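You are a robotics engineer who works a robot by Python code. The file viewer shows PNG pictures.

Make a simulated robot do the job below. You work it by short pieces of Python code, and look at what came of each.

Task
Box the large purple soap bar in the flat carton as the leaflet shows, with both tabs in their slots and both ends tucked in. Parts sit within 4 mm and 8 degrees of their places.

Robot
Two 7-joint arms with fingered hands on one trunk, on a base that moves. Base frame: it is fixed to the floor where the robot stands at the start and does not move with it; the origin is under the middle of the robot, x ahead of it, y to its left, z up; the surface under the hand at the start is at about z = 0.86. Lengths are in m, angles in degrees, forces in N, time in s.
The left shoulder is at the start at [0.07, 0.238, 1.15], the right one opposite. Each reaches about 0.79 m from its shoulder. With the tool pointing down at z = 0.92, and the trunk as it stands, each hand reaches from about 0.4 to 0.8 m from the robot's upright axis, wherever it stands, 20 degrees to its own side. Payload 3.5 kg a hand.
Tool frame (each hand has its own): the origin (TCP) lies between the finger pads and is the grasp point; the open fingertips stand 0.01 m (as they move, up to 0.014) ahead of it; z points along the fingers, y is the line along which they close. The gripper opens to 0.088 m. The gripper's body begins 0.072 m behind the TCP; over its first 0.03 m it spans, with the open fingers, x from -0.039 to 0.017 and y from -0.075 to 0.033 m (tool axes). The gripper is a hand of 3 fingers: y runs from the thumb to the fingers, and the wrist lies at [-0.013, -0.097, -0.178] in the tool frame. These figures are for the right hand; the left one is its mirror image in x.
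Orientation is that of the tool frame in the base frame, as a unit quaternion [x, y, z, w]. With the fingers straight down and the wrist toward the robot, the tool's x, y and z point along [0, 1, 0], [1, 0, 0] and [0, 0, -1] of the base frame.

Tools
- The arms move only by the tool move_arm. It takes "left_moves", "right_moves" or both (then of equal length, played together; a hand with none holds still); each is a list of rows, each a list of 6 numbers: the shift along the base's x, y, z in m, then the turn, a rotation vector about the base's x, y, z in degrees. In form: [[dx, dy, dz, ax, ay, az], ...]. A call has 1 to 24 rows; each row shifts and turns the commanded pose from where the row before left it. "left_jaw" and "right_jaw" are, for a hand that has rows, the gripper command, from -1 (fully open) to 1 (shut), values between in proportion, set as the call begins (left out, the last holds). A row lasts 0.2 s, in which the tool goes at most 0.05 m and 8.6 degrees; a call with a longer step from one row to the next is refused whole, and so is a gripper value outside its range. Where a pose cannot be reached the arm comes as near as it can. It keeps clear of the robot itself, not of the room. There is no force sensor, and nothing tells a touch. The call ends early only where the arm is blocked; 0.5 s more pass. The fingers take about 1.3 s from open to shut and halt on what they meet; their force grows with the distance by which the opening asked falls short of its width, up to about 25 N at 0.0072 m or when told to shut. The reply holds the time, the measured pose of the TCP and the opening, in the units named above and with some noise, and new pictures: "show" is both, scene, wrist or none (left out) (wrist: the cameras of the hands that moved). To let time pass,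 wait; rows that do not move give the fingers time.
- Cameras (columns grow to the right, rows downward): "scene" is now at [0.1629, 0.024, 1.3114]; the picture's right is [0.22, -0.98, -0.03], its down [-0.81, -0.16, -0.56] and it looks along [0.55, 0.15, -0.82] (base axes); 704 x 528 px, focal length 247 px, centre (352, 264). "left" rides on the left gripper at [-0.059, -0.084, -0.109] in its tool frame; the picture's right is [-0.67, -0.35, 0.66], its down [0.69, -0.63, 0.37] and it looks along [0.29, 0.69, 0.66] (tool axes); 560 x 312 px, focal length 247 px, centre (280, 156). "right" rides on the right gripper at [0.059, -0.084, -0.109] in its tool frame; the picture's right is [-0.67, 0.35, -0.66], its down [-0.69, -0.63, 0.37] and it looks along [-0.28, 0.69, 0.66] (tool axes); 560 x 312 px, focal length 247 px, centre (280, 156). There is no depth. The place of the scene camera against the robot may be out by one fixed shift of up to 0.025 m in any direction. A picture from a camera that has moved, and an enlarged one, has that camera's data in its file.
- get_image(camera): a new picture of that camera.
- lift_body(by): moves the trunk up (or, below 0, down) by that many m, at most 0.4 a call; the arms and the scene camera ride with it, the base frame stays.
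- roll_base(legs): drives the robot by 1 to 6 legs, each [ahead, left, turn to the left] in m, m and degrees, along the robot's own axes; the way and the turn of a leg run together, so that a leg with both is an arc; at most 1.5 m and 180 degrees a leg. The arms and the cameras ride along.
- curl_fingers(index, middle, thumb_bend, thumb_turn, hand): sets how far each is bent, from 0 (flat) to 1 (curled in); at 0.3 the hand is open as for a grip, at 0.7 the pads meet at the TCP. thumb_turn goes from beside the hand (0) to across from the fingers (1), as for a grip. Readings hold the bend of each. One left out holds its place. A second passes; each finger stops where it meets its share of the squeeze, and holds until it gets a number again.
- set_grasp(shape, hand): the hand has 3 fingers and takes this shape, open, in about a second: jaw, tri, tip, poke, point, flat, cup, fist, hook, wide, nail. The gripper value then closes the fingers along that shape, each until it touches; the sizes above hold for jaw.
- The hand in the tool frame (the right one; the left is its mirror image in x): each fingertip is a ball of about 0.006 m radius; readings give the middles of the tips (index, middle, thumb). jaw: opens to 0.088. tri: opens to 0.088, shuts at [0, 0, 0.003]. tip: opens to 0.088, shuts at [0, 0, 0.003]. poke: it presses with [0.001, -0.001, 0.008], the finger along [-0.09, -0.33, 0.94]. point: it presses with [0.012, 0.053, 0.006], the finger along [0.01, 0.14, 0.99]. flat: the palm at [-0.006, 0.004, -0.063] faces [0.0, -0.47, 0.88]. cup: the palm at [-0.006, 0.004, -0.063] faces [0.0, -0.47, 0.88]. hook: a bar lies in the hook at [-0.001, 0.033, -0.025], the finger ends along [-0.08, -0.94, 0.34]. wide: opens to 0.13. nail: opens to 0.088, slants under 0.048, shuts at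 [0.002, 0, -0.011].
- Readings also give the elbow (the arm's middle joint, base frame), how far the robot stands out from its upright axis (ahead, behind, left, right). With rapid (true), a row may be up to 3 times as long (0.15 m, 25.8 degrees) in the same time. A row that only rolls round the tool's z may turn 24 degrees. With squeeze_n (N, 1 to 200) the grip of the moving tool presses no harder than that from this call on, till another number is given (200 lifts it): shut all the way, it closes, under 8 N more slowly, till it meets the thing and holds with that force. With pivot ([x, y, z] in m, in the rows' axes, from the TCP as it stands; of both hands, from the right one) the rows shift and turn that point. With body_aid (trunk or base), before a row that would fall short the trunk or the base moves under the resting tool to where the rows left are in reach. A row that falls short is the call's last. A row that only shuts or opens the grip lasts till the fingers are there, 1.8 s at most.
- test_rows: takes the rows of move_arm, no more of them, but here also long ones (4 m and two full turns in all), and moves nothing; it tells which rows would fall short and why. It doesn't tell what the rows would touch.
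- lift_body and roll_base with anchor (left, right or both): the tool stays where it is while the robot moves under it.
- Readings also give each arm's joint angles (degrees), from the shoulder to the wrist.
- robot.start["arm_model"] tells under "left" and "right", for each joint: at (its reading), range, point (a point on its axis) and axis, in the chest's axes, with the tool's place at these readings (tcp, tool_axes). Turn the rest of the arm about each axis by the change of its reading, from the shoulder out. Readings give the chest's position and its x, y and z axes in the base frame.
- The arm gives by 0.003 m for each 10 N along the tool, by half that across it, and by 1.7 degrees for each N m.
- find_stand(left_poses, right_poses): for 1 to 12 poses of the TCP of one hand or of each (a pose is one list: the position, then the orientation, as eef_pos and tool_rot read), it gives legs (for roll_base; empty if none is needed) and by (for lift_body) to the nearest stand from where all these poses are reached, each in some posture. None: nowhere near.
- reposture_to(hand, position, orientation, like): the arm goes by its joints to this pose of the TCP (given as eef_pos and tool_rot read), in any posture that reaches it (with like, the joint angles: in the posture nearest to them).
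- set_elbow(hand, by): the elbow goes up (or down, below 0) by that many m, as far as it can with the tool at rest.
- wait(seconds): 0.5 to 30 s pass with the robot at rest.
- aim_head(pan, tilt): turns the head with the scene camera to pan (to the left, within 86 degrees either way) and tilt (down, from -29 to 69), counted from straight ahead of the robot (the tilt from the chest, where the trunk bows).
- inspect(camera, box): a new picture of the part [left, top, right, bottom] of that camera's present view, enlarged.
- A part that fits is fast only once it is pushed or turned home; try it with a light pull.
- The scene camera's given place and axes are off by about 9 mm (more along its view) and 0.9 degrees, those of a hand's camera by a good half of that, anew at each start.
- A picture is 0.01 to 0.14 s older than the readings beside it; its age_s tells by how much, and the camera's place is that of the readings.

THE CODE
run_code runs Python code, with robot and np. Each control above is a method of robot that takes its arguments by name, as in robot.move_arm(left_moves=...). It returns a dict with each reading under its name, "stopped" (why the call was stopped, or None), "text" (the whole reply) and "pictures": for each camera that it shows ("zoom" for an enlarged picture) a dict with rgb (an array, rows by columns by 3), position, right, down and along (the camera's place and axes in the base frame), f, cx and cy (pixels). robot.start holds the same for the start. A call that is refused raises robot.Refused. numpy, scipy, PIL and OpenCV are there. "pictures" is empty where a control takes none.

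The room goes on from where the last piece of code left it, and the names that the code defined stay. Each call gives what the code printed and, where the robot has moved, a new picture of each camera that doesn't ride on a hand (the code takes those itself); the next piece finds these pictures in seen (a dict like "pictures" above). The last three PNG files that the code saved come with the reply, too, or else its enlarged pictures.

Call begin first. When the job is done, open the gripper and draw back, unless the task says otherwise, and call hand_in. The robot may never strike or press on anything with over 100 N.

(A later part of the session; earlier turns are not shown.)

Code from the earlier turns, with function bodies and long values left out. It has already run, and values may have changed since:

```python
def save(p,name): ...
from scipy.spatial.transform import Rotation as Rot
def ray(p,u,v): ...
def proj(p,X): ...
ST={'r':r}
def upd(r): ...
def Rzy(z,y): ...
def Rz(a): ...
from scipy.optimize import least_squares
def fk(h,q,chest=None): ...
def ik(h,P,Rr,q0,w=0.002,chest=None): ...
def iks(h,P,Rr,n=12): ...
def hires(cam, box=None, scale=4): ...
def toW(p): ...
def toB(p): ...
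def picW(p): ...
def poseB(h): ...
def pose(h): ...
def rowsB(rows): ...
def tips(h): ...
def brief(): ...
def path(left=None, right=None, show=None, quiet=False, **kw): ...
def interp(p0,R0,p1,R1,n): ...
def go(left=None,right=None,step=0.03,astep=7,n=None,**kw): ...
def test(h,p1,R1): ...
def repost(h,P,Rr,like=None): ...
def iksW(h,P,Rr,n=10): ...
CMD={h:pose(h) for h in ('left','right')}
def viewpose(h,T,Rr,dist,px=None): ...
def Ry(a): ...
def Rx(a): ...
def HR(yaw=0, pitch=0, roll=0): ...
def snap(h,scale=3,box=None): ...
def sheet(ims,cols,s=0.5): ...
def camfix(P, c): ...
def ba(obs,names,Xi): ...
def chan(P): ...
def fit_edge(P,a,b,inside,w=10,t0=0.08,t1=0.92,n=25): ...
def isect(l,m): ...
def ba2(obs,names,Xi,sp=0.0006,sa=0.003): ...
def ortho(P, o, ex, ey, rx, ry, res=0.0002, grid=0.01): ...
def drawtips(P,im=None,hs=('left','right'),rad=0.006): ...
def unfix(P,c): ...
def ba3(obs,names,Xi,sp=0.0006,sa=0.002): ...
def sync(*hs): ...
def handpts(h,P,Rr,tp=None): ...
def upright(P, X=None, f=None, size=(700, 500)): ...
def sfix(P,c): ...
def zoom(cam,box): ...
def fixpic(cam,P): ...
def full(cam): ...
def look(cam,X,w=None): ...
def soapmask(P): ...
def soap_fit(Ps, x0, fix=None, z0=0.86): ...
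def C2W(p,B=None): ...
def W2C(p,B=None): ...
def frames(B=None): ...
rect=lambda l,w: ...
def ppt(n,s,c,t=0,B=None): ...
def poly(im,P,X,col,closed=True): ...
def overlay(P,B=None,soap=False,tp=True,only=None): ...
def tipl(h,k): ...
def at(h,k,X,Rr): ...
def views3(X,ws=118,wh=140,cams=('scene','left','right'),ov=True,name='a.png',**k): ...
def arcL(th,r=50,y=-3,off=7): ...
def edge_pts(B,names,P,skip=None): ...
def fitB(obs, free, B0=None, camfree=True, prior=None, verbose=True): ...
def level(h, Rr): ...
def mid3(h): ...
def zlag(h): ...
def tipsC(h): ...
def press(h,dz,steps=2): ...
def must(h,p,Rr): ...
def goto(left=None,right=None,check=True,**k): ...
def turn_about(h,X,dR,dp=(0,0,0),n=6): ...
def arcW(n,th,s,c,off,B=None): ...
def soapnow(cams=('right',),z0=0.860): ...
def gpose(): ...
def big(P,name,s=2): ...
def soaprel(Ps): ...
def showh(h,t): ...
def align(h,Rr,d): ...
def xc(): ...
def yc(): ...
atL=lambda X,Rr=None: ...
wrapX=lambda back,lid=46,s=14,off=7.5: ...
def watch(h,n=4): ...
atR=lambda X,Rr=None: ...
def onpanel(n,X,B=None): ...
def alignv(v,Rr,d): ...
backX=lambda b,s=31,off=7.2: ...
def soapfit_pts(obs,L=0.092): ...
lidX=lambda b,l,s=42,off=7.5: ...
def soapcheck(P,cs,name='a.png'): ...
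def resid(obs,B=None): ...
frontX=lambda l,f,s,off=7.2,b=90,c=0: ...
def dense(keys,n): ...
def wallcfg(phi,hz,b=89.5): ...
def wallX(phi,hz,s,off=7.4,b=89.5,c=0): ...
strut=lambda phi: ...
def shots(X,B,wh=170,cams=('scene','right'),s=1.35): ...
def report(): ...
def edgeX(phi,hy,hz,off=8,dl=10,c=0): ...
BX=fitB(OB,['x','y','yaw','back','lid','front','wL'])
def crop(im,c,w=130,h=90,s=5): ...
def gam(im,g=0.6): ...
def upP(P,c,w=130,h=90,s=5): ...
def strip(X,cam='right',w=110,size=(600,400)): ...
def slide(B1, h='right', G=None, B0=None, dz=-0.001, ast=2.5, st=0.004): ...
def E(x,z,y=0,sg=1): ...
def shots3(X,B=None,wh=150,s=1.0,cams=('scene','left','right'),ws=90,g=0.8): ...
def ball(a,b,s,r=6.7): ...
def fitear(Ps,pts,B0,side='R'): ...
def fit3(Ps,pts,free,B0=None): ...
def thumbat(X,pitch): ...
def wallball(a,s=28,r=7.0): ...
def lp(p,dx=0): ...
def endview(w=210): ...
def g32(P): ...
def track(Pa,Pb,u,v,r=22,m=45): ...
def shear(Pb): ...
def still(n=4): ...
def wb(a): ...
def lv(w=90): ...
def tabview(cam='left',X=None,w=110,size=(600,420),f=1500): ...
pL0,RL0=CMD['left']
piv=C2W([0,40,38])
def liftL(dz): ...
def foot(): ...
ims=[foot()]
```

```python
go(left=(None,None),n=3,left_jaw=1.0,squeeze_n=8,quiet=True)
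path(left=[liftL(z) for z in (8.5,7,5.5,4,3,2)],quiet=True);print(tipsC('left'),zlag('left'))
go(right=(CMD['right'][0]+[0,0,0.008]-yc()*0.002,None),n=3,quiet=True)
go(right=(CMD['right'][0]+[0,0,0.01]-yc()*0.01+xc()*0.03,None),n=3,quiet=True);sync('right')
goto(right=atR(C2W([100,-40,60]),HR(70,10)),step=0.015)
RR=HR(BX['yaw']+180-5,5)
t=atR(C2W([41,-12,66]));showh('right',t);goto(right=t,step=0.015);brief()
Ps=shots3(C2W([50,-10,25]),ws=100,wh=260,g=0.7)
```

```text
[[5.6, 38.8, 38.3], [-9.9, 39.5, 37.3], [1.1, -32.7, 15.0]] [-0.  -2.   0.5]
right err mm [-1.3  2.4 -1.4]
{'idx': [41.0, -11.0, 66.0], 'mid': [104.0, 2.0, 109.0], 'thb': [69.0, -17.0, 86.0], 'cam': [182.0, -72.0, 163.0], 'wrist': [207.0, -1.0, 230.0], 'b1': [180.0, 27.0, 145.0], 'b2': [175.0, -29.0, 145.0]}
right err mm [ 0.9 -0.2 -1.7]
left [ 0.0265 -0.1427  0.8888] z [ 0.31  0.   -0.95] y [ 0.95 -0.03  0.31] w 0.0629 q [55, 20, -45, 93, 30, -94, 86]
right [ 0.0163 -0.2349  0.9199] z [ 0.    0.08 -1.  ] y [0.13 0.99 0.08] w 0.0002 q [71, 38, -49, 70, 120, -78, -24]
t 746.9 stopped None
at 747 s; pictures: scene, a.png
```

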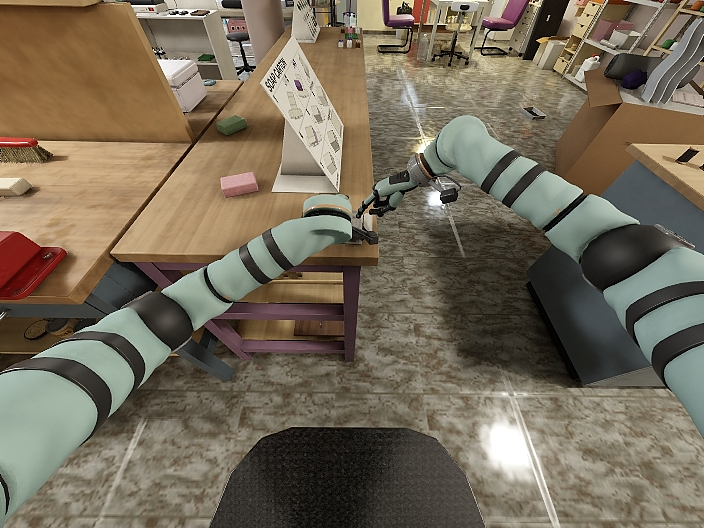

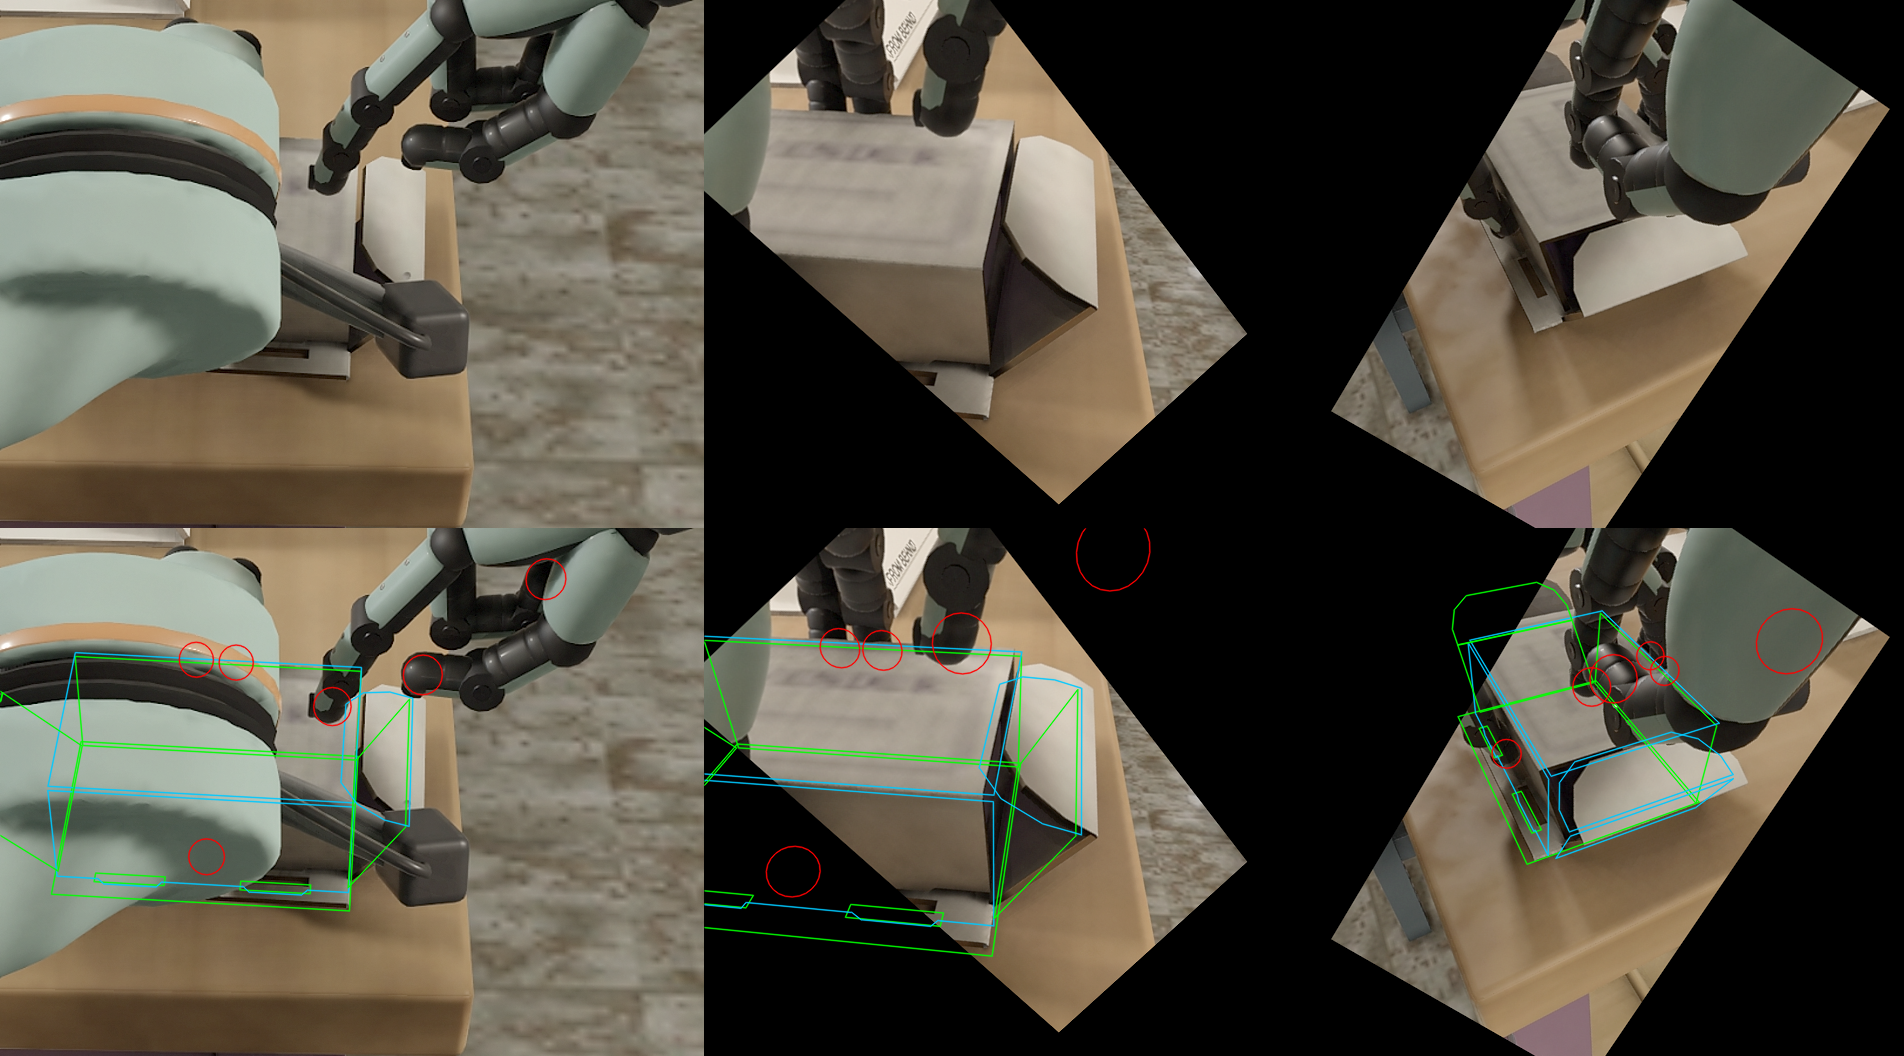

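```python
RR=HR(BX['yaw']+190,3)
t=atR(C2W([39,-8,54]));showh('right',t);goto(right=t,step=0.008,astep=4);print(tipsC('right'))
def meas():
    X=C2W([50,-28,22])
    A=upright(look('right',X,120),X,size=(640,640),f=1900);Bp=upright(look('left',X,200),X,size=(640,640),f=1000)
    S_=look('scene',C2W([45,0,20]),75);
    for p in (A,Bp,S_): p['rgb']=gam(p['rgb'],0.6)
    return dict(right=A,left=Bp,scene=S_)
def showm(M,B=None,name='a.png'):
    pad=lambda im:np.pad(im,((0,640-im.shape[0]),(0,0),(0,0)))
    r1=np.hstack([pad(M[c]['rgb']) for c in ('right','left','scene')]);r2=np.hstack([pad(overlay(M[c],B,tp=False)) for c in ('right','left','scene')])
    save(np.vstack([r1,r2]),name)
M=meas();showm(M)
```

```text
{'idx': [38.0, -7.0, 54.0], 'mid': [95.0, 22.0, 100.0], 'thb': [66.0, -6.0, 75.0], 'cam': [187.0, -29.0, 156.0], 'wrist': [191.0, 44.0, 224.0], 'b1': [160.0, 65.0, 137.0], 'b2': [170.0, 10.0, 137.0]}
[[38.1, -6.5, 53.9], [94.2, 21.8, 99.5], [65.6, -5.8, 75.1]]
at 749 s; pictures: scene, a.png
```

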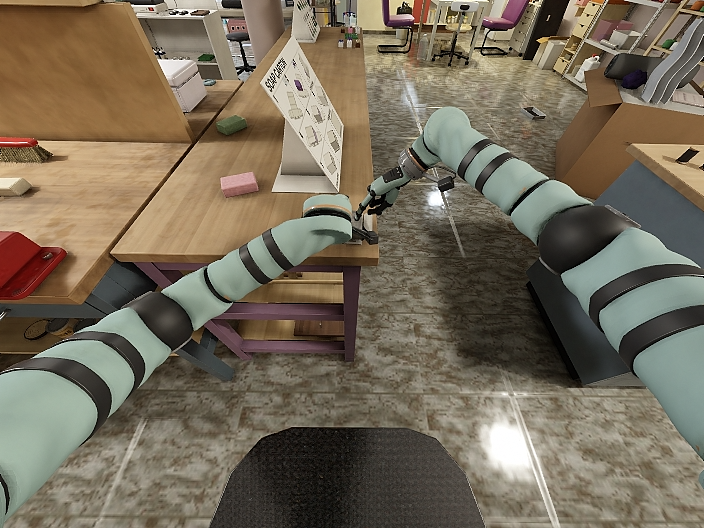

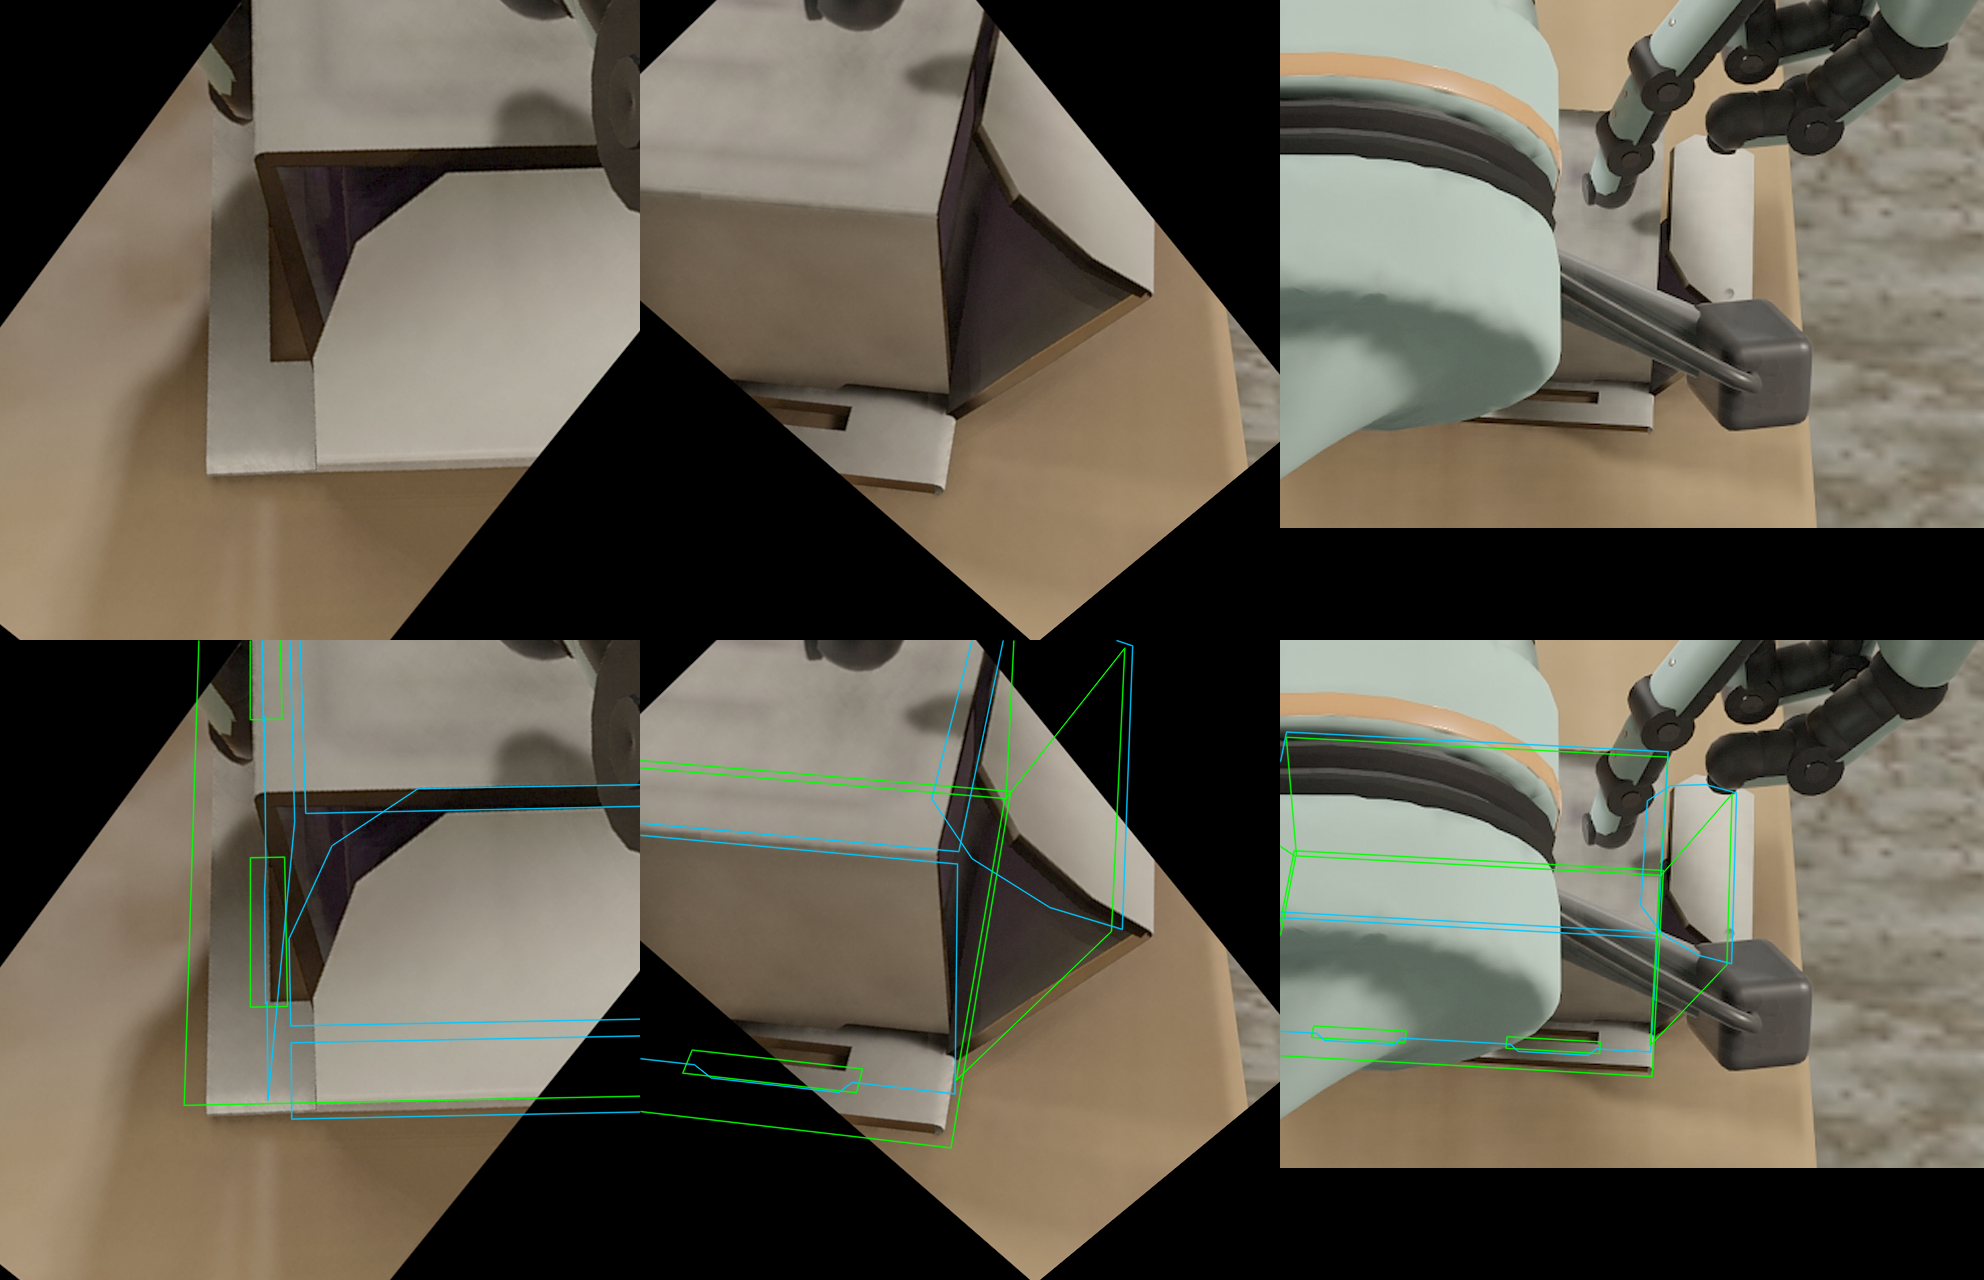

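```python
def fitM(M,pts,free,B0=None):
    off={'right':0,'left':640,'scene':1280}
    obs=[(M[c],1,[(n,s,cc,t,u-off[c],v) for n,s,cc,t,u,v in pl]) for c,pl in pts.items()]
    return fitB(obs,free,B0 or BX)
Bn=fitM(M,{'right':[('lid',66.7,50,-1,255,153),('base',-42,50.7,1,207,470),('base',-35.2,37,1,270,360),('tR',24,-19,-1,447,173),('tR',18,-27,-1,357,242),('tR',8.5,-31,-1,313,357)],
 'left':[('lid',66.7,50,-1,938,214),('front',38,50,-1,948,394),('base',-42,50.7,1,943,486),('base',-35.2,37,1,846,431),('base',-31.2,37,1,853,407),('tR',0,-31,-1,1153,293)],
 'scene':[('base',-42,50.7,1,1651,428),('base',-35.2,37,1,1598,403)]},['x','y','yaw','back','lid','front','wR','tR'],dict(BX,back=93,lid=84,front=103,wR=48,tR=88))
BX.update(Bn);print(W2C(ppt('front',0,50,1)).round(1),W2C(ppt('front',40.4,25,0)).round(1),tipsC('left'),tipsC('right')[0])
go(right=(CMD['right'][0]+[0,0,-0.0045],None),n=3,quiet=True);print(tipsC('right')[0],zlag('right'))
go(left=(None,None),n=5,left_jaw=float(1-2*0.070/0.088),quiet=True);print(tipsC('left'),ST['r']['left_width'])
M=meas();showm(M)
```

```text
{'x': 0.0274, 'y': -0.1402, 'yaw': -93.0, 'back': 93.1, 'lid': 85.7, 'front': 102.3, 'wR': 50.5, 'tR': 91.8, 'wL': 41.8, 'tL': -0.7} cam [ 0.5  0.1  0.1 -0.2 -0.7 -0.9 -0.2  0.4 -0.2] rms 2.07 max 10.7
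[ 50.  -33.8  41.5] [ 25.  -27.    1.7] [[6.8, 36.6, 37.8], [-7.3, 37.5, 37.4], [2.5, -34.9, 14.5]] [38.9, -9.0, 53.9]
[38.3, -9.6, 50.2] [-0.4  1.3  0.8]
[[5.4, 40.0, 38.1], [-9.6, 38.6, 38.3], [2.4, -40.8, 12.3]] 0.0747
at 751 s; pictures: scene, a.png
```

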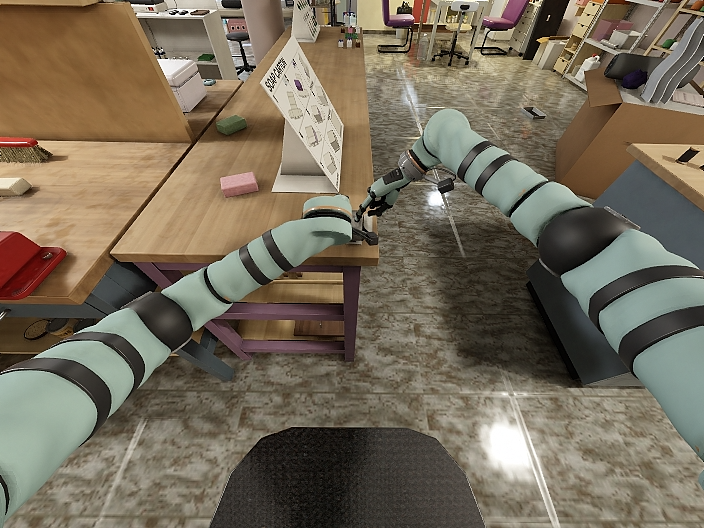

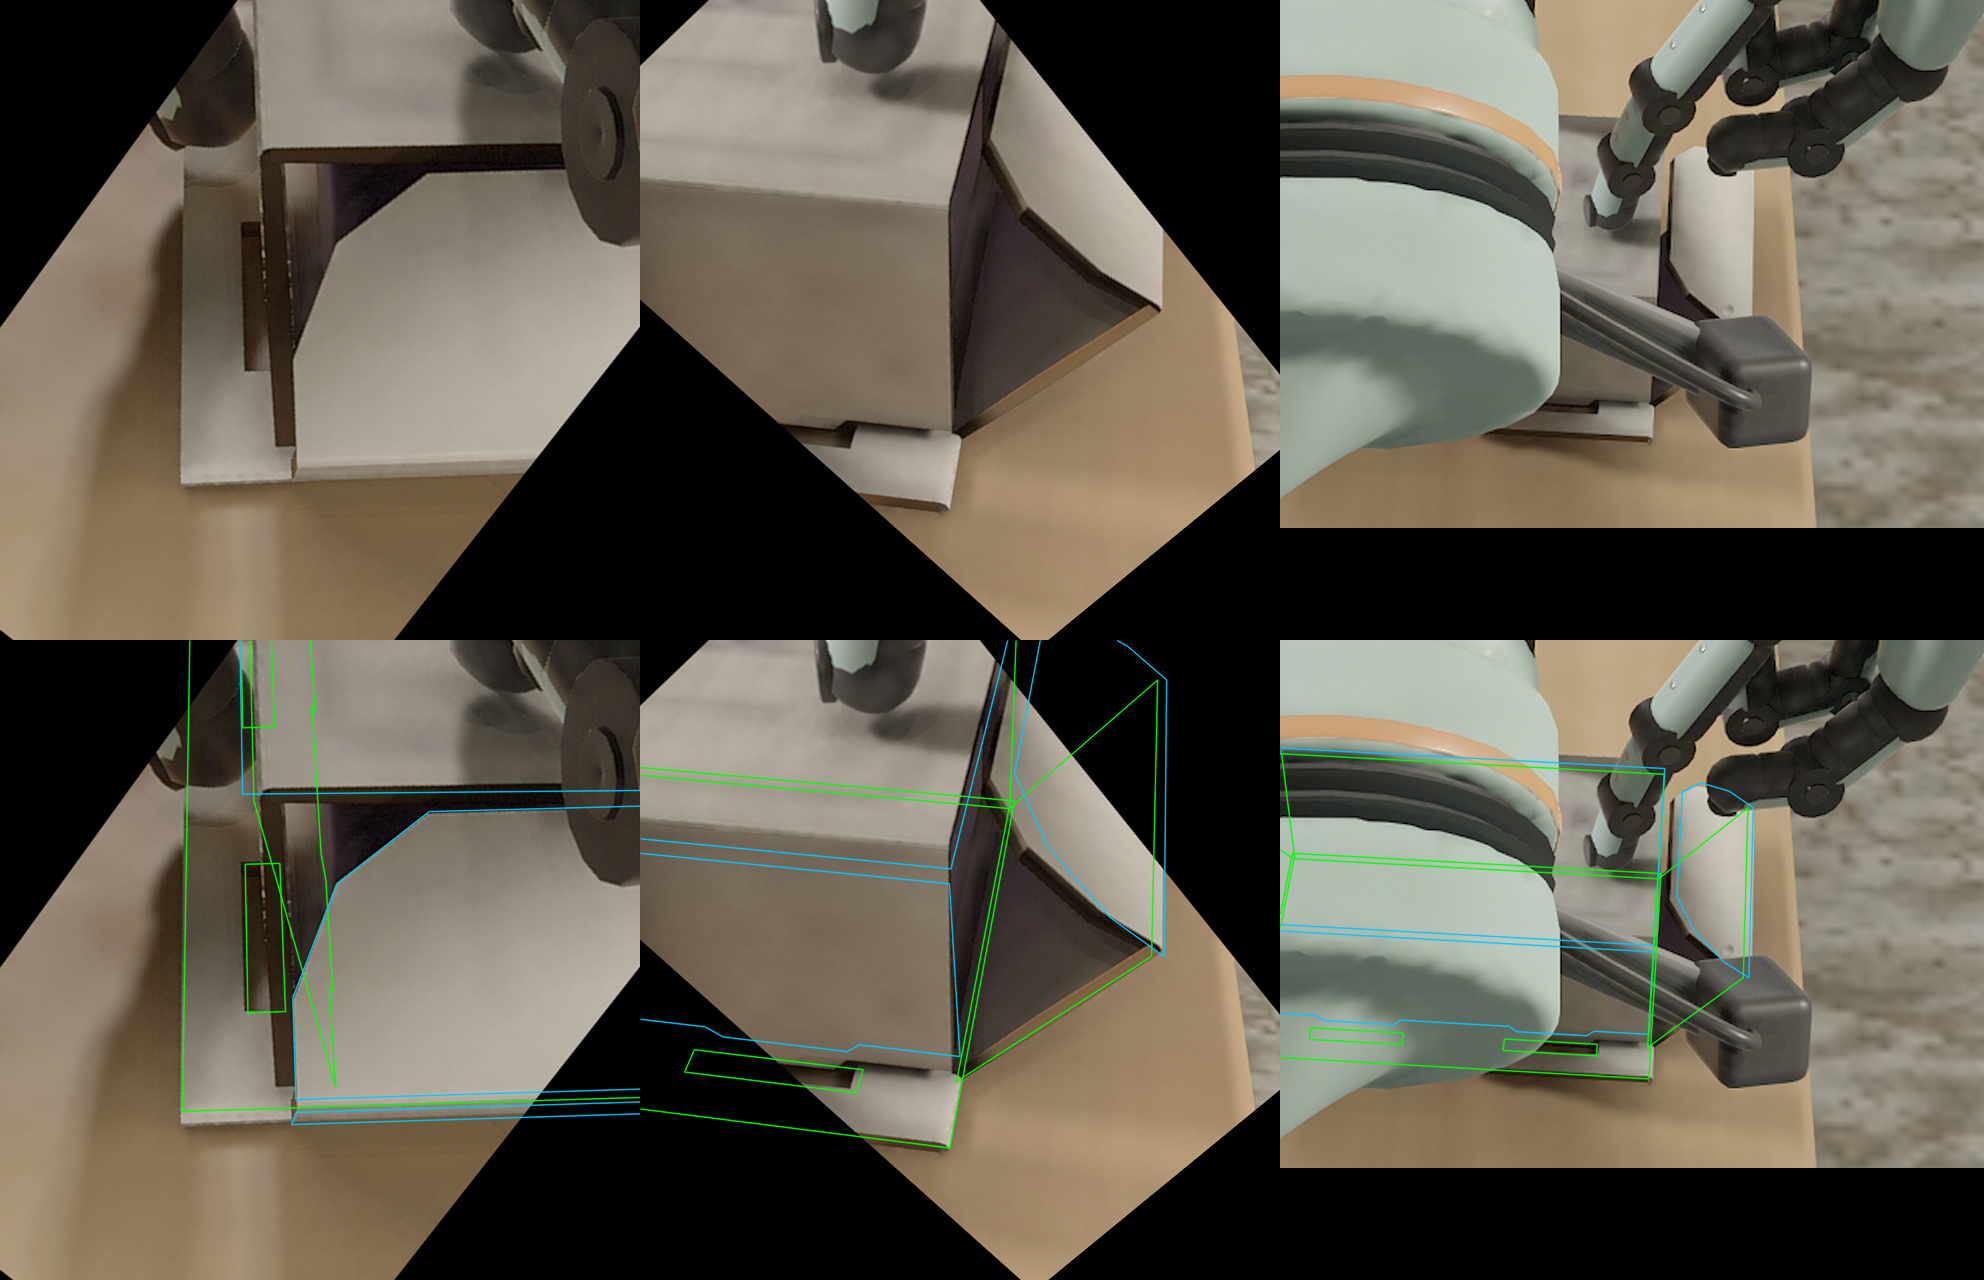

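```python
def gauge():
    X=C2W([50,-33,20]);A=upright(look('right',X,94),X,size=(420,640),f=2900);A['rgb']=gam(A['rgb'],0.55)
    X=C2W([40,-33,6]);Bp=upright(look('left',X,94),X,size=(480,640),f=2000);Bp['rgb']=gam(Bp['rgb'],0.55)
    return np.hstack([A['rgb'],Bp['rgb']])
g0=gauge()
go(right=(CMD['right'][0]+[0,0,-0.0015],None),n=2,quiet=True);print(tipsC('right')[0],zlag('right'))
pL0,RL0=CMD['left'];piv=C2W([0,39.5,38])
path(left=[liftL(z) for z in (1,2,3,4)],quiet=True);print(tipsC('left'),zlag('left'))
save(np.hstack([g0,gauge()]),'b.png')
```

```text
[38.2, -9.2, 48.7] [0.1 1.4 0.8]
[[4.0, 40.3, 36.4], [-10.4, 38.5, 37.0], [1.5, -38.9, 16.7]] [ 0.2 -0.5 -0.8]
at 753 s; pictures: scene, b.png
```

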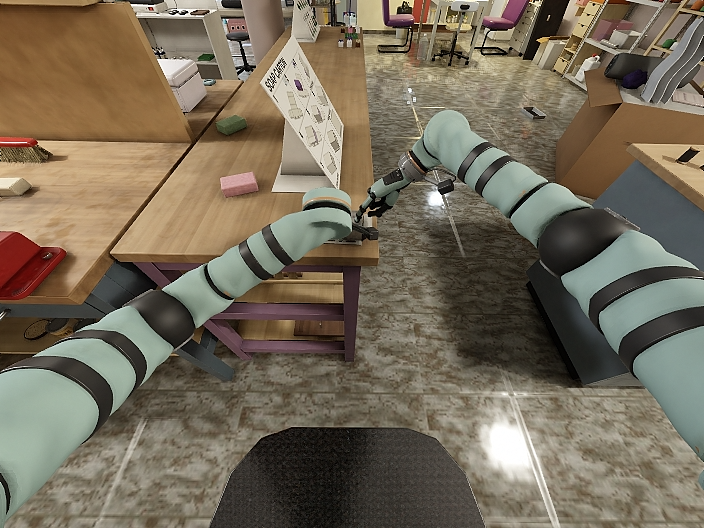

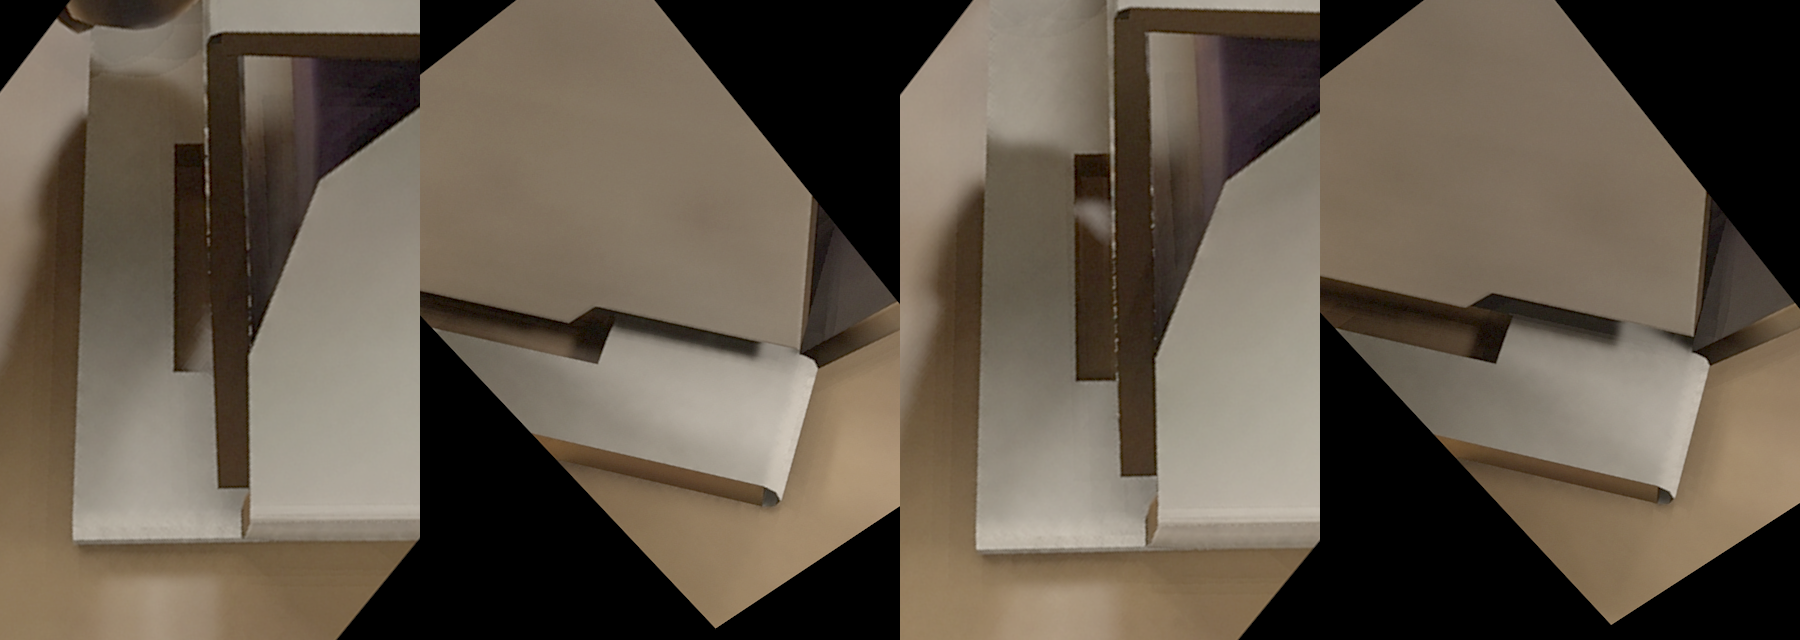

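```python
go(left=(CMD['left'][0]-yc()*0.001,None),n=5,left_jaw=float(1-2*0.072/0.088),quiet=True);print(tipsC('left'),zlag('left'),ST['r']['left_width'],tipsC('right')[0])
save(gauge(),'b.png')
```

```text
[[5.1, 39.7, 38.7], [-10.1, 39.8, 38.5], [1.9, -40.4, 16.6]] [ 1.2 -0.8 -0.7] 0.0714 [38.8, -11.4, 48.2]
at 755 s; pictures: scene, b.png
```

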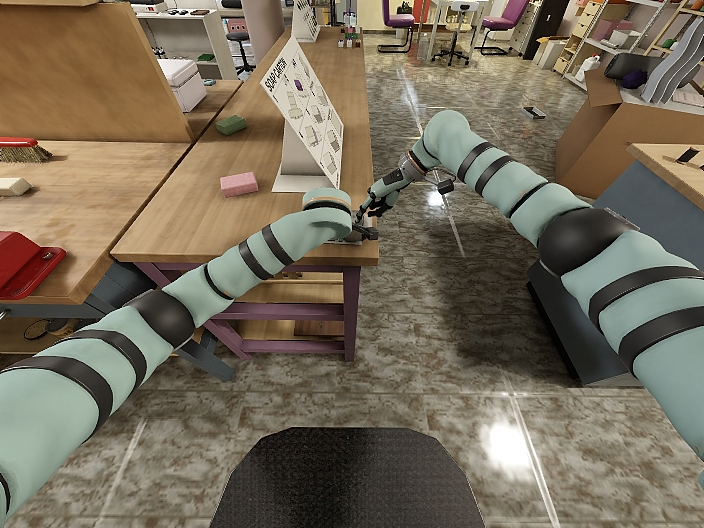

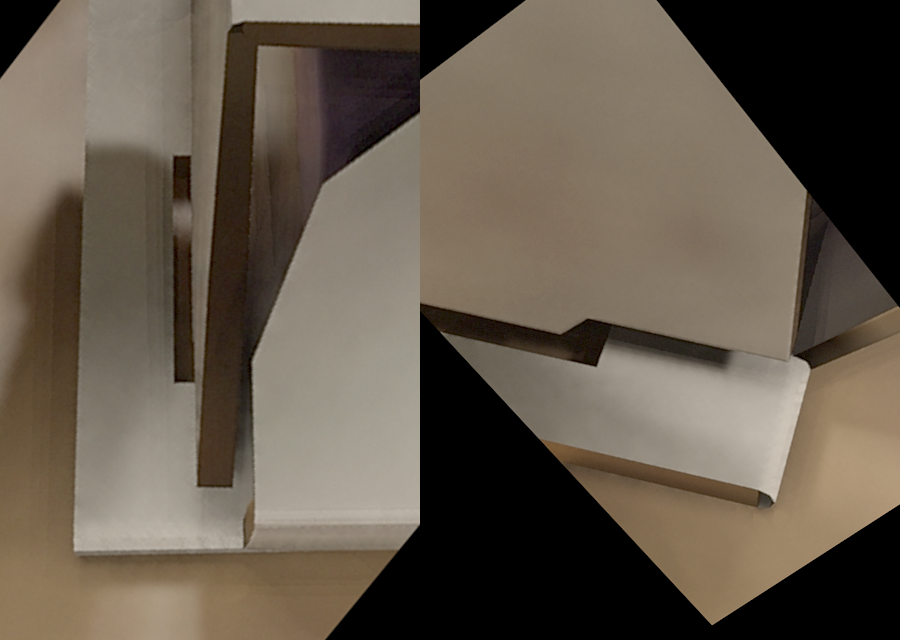

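```python
go(left=(CMD['left'][0]-yc()*0.0012,None),n=3,quiet=True);print(tipsC('left'),zlag('left'),ST['r']['left_width'],tipsC('right')[0])
save(gauge(),'b.png')
```

```text
[[5.8, 39.3, 38.1], [-8.9, 38.9, 38.4], [3.0, -42.2, 17.6]] [ 0.5 -1.9  0.3] 0.0748 [36.9, -12.2, 47.6]
at 756 s; pictures: scene, b.png
```

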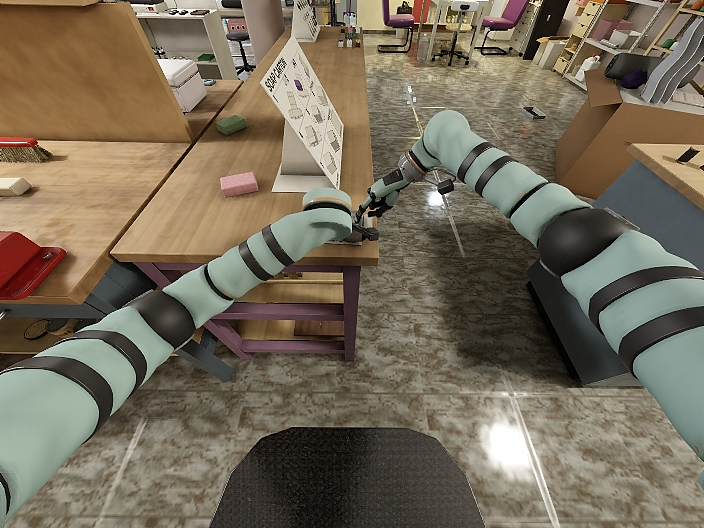

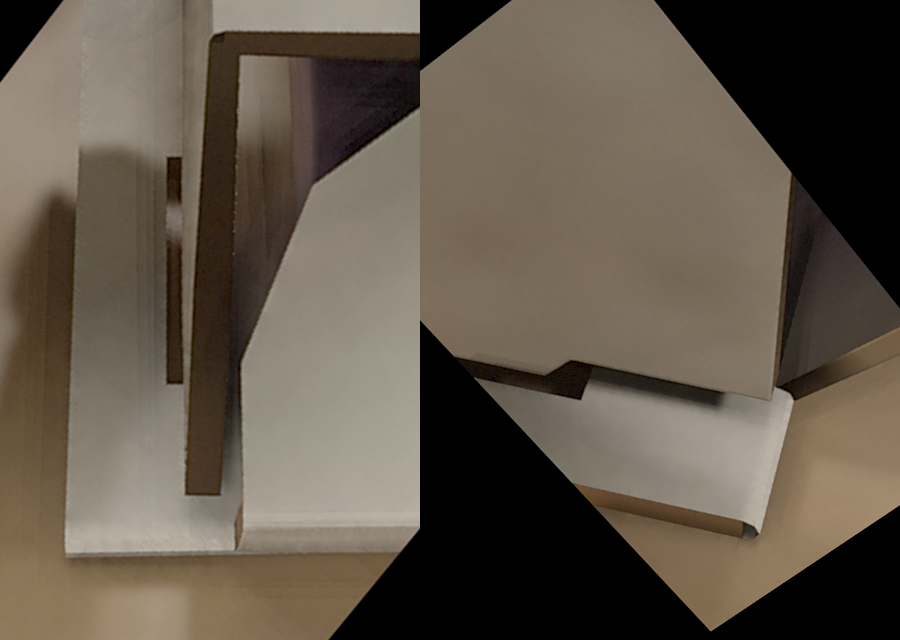

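```python
def gaugeP():
    X=C2W([50,-33,20]);A=upright(look('right',X,110),X,size=(560,760),f=2900);A['rgb']=gam(A['rgb'],0.55);return A
def clear(A,ledge,ledge2,slot1,slot2,t85,t18,t0,inner,outer_b=None,verbose=True):
    B0=dict(BX)
    def mk(x): return dict(B0,x=B0['x']+x[0]/1000,y=B0['y']+x[1]/1000,yaw=B0['yaw']+x[2],wR=B0['wR']+x[3],tR=B0['tR']+x[4])
    def cam(x): return dict(A,position=A['position']+[0,0,x[5]/1000])
    def f(x):
        B=mk(x);Q=cam(x);r=[]
        for p,uv,w in [(ppt('base',-42,50.7,1,B),ledge,(1,.3)),(ppt('base',-35.2,13,1,B),slot1,(1,.3)),(ppt('base',-35.2,37,1,B),slot2,(1,.3)),(ppt('tR',8.5,-31,-1,B),t85,(1,.3)),(ppt('tR',18,-27,-1,B),t18,(.5,.3)),(ppt('tR',0,-31,-1,B),t0,(1,.2))]:
            r+=list((proj(Q,p)-uv)*w)
        a,b=proj(Q,ppt('base',-42,50.7,1,B)),proj(Q,ppt('base',-42,-20,1,B));dv=(b-a)/np.linalg.norm(b-a);e=np.array(ledge2)-a;r.append(dv[0]*e[1]-dv[1]*e[0])
        return np.r_[r,x[5]/1.0]
    s=least_squares(f,np.zeros(6));B=mk(s.x);Q=cam(s.x)
    def onx(uv,x=50):
        o,dd=ray(Q,*uv);a=W2C(o,B);b=W2C(o+dd*0.1,B);return a+(b-a)*(x-a[0])/(b[0]-a[0])
    if verbose: print('rms',np.sqrt(np.mean(s.fun**2)).round(2),s.x.round(2),'cam',W2C(Q['position'],B).round(1),'inner top',onx(inner).round(2),'outer bottom',onx(outer_b).round(2) if outer_b else None)
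    return B
A=gaugeP();big(A['rgb'],'b.png',1.5)
```

```text
at 756 s; pictures: b.png
```

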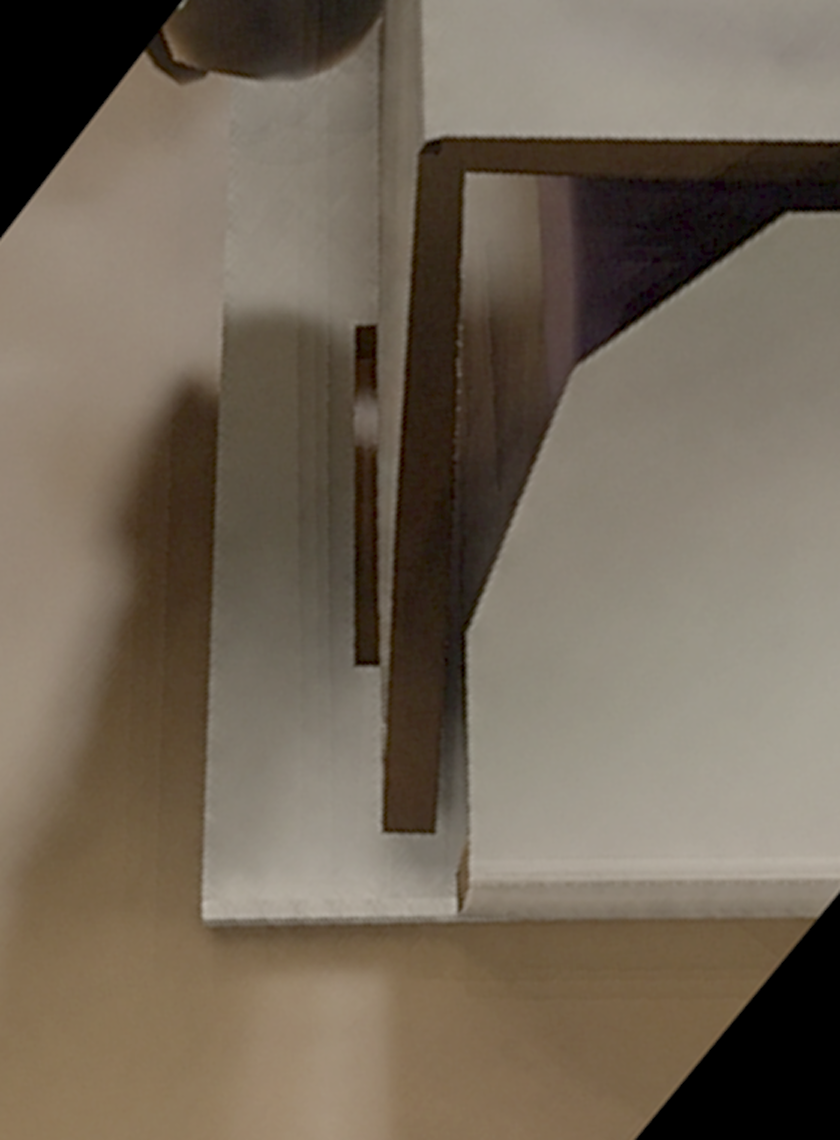

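```python
k=lambda u,v:np.array([(u+.5)/1.5-.5,(v+.5)/1.5-.5])
Bq=clear(A,k(202,915),k(229,130),k(355,325),k(355,665),k(465,632),k(575,367),k(469,868),k(465,171),tuple(k(383,831)))
print(Bq)
```

```text
rms 1.24 [-1.34 -1.29  0.8   0.33 -2.1  -0.56] cam [177.4 -33.8 144. ] inner top [ 50.   -30.76  41.9 ] outer bottom [ 50.   -34.04   5.57]
{'x': np.float64(0.026041168277858434), 'y': np.float64(-0.1415392422676294), 'yaw': np.float64(-92.23928515258608), 'back': np.float64(93.07377768148794), 'lid': np.float64(85.71760112625424), 'front': np.float64(102.31833357073381), 'wR': np.float64(50.88094153023149), 'tR': np.float64(89.70638777815806), 'wL': np.float64(41.755396760622574), 'tL': np.float64(-0.6953571357479466)}
at 756 s; pictures: none, as the robot has not moved
```

```python
BX.update({k_:Bq[k_] for k_ in ('x','y','yaw','wR','tR')})
go(left=(CMD['left'][0]-yc()*0.0013,None),n=4,quiet=True);print(tipsC('left'),zlag('left'),tipsC('right')[0])
A=gaugeP();big(A['rgb'],'b.png',1.5)
```

```text
[[3.1, 35.8, 39.4], [-11.5, 39.1, 38.5], [-0.7, -42.1, 17.7]] [ 0.7 -0.1  0.4] [36.0, -11.7, 48.9]
at 757 s; pictures: scene, b.png
```

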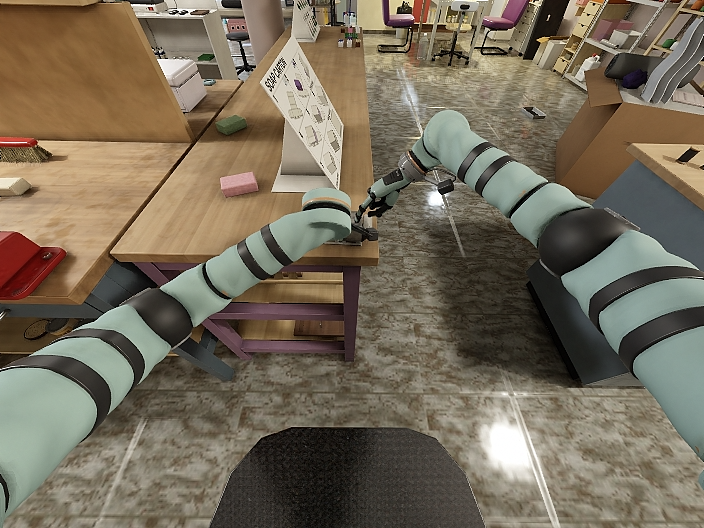

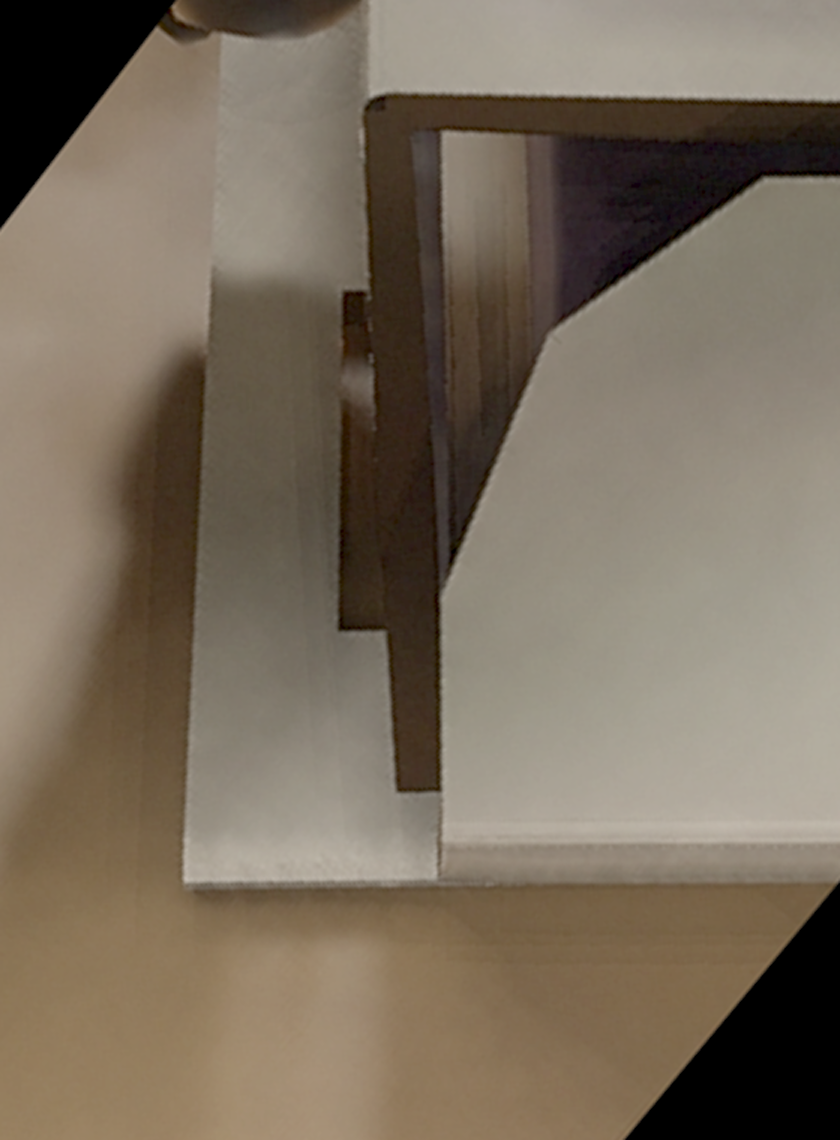

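```python
pL0,RL0=CMD['left'];piv=C2W([0,39,38])
path(left=[liftL(z) for z in (1,2,3)],quiet=True);print(tipsC('left'),zlag('left'),tipsC('right')[0])
A=gaugeP();big(A['rgb'],'b.png',1.5)
```

```text
[[4.3, 37.9, 36.5], [-10.0, 38.4, 35.3], [0.1, -44.5, 19.5]] [-0.1 -1.6 -2.6] [36.2, -10.1, 47.8]
at 758 s; pictures: scene, b.png
```

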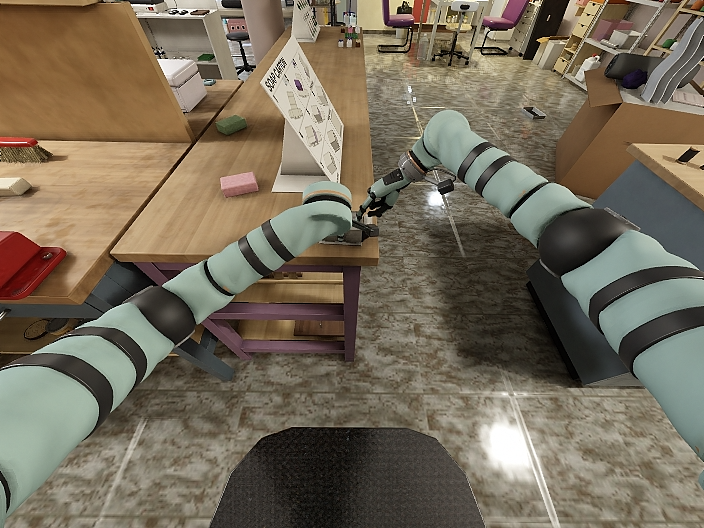

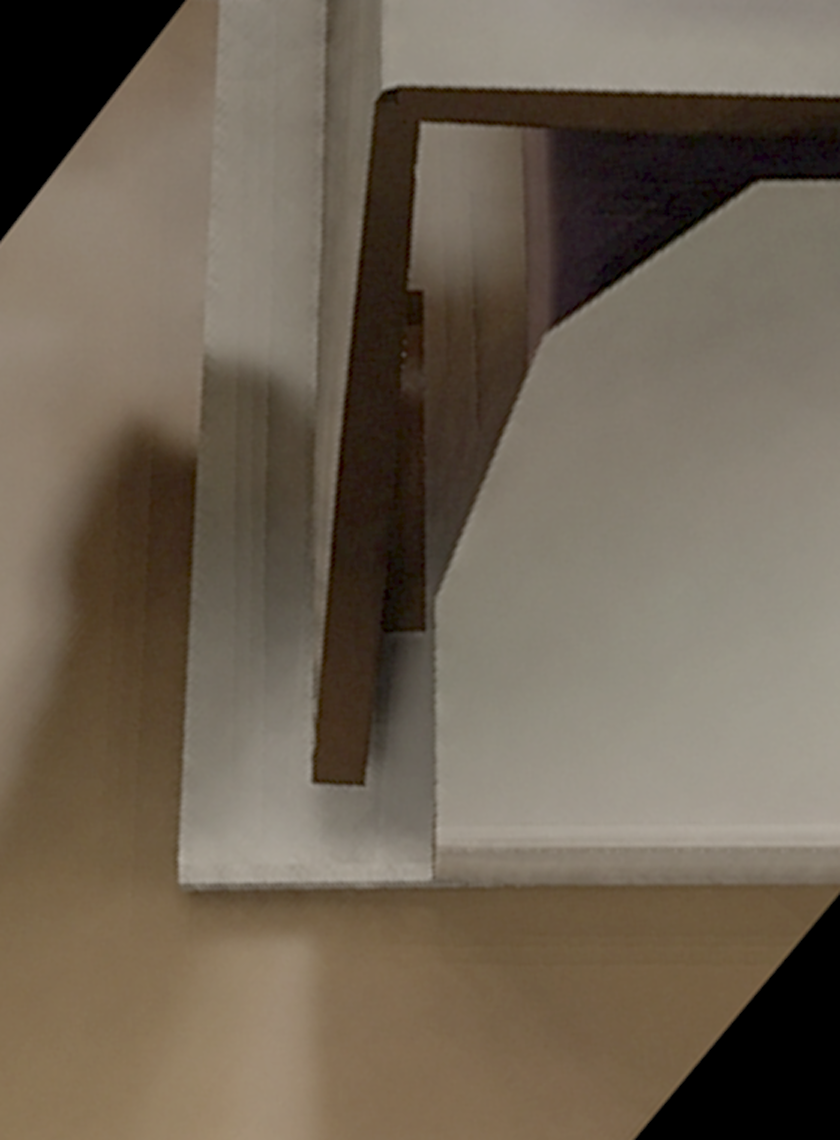

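```python
path(left=[liftL(z) for z in (2,1.2)],quiet=True);print(tipsC('left'),zlag('left'),tipsC('right')[0])
A=gaugeP();big(A['rgb'],'b.png',1.5)
```

```text
[[5.3, 39.7, 38.6], [-9.0, 40.2, 37.3], [1.1, -42.3, 19.7]] [ 1.6 -2.7 -0.4] [36.2, -10.1, 47.4]
at 759 s; pictures: scene, b.png
```

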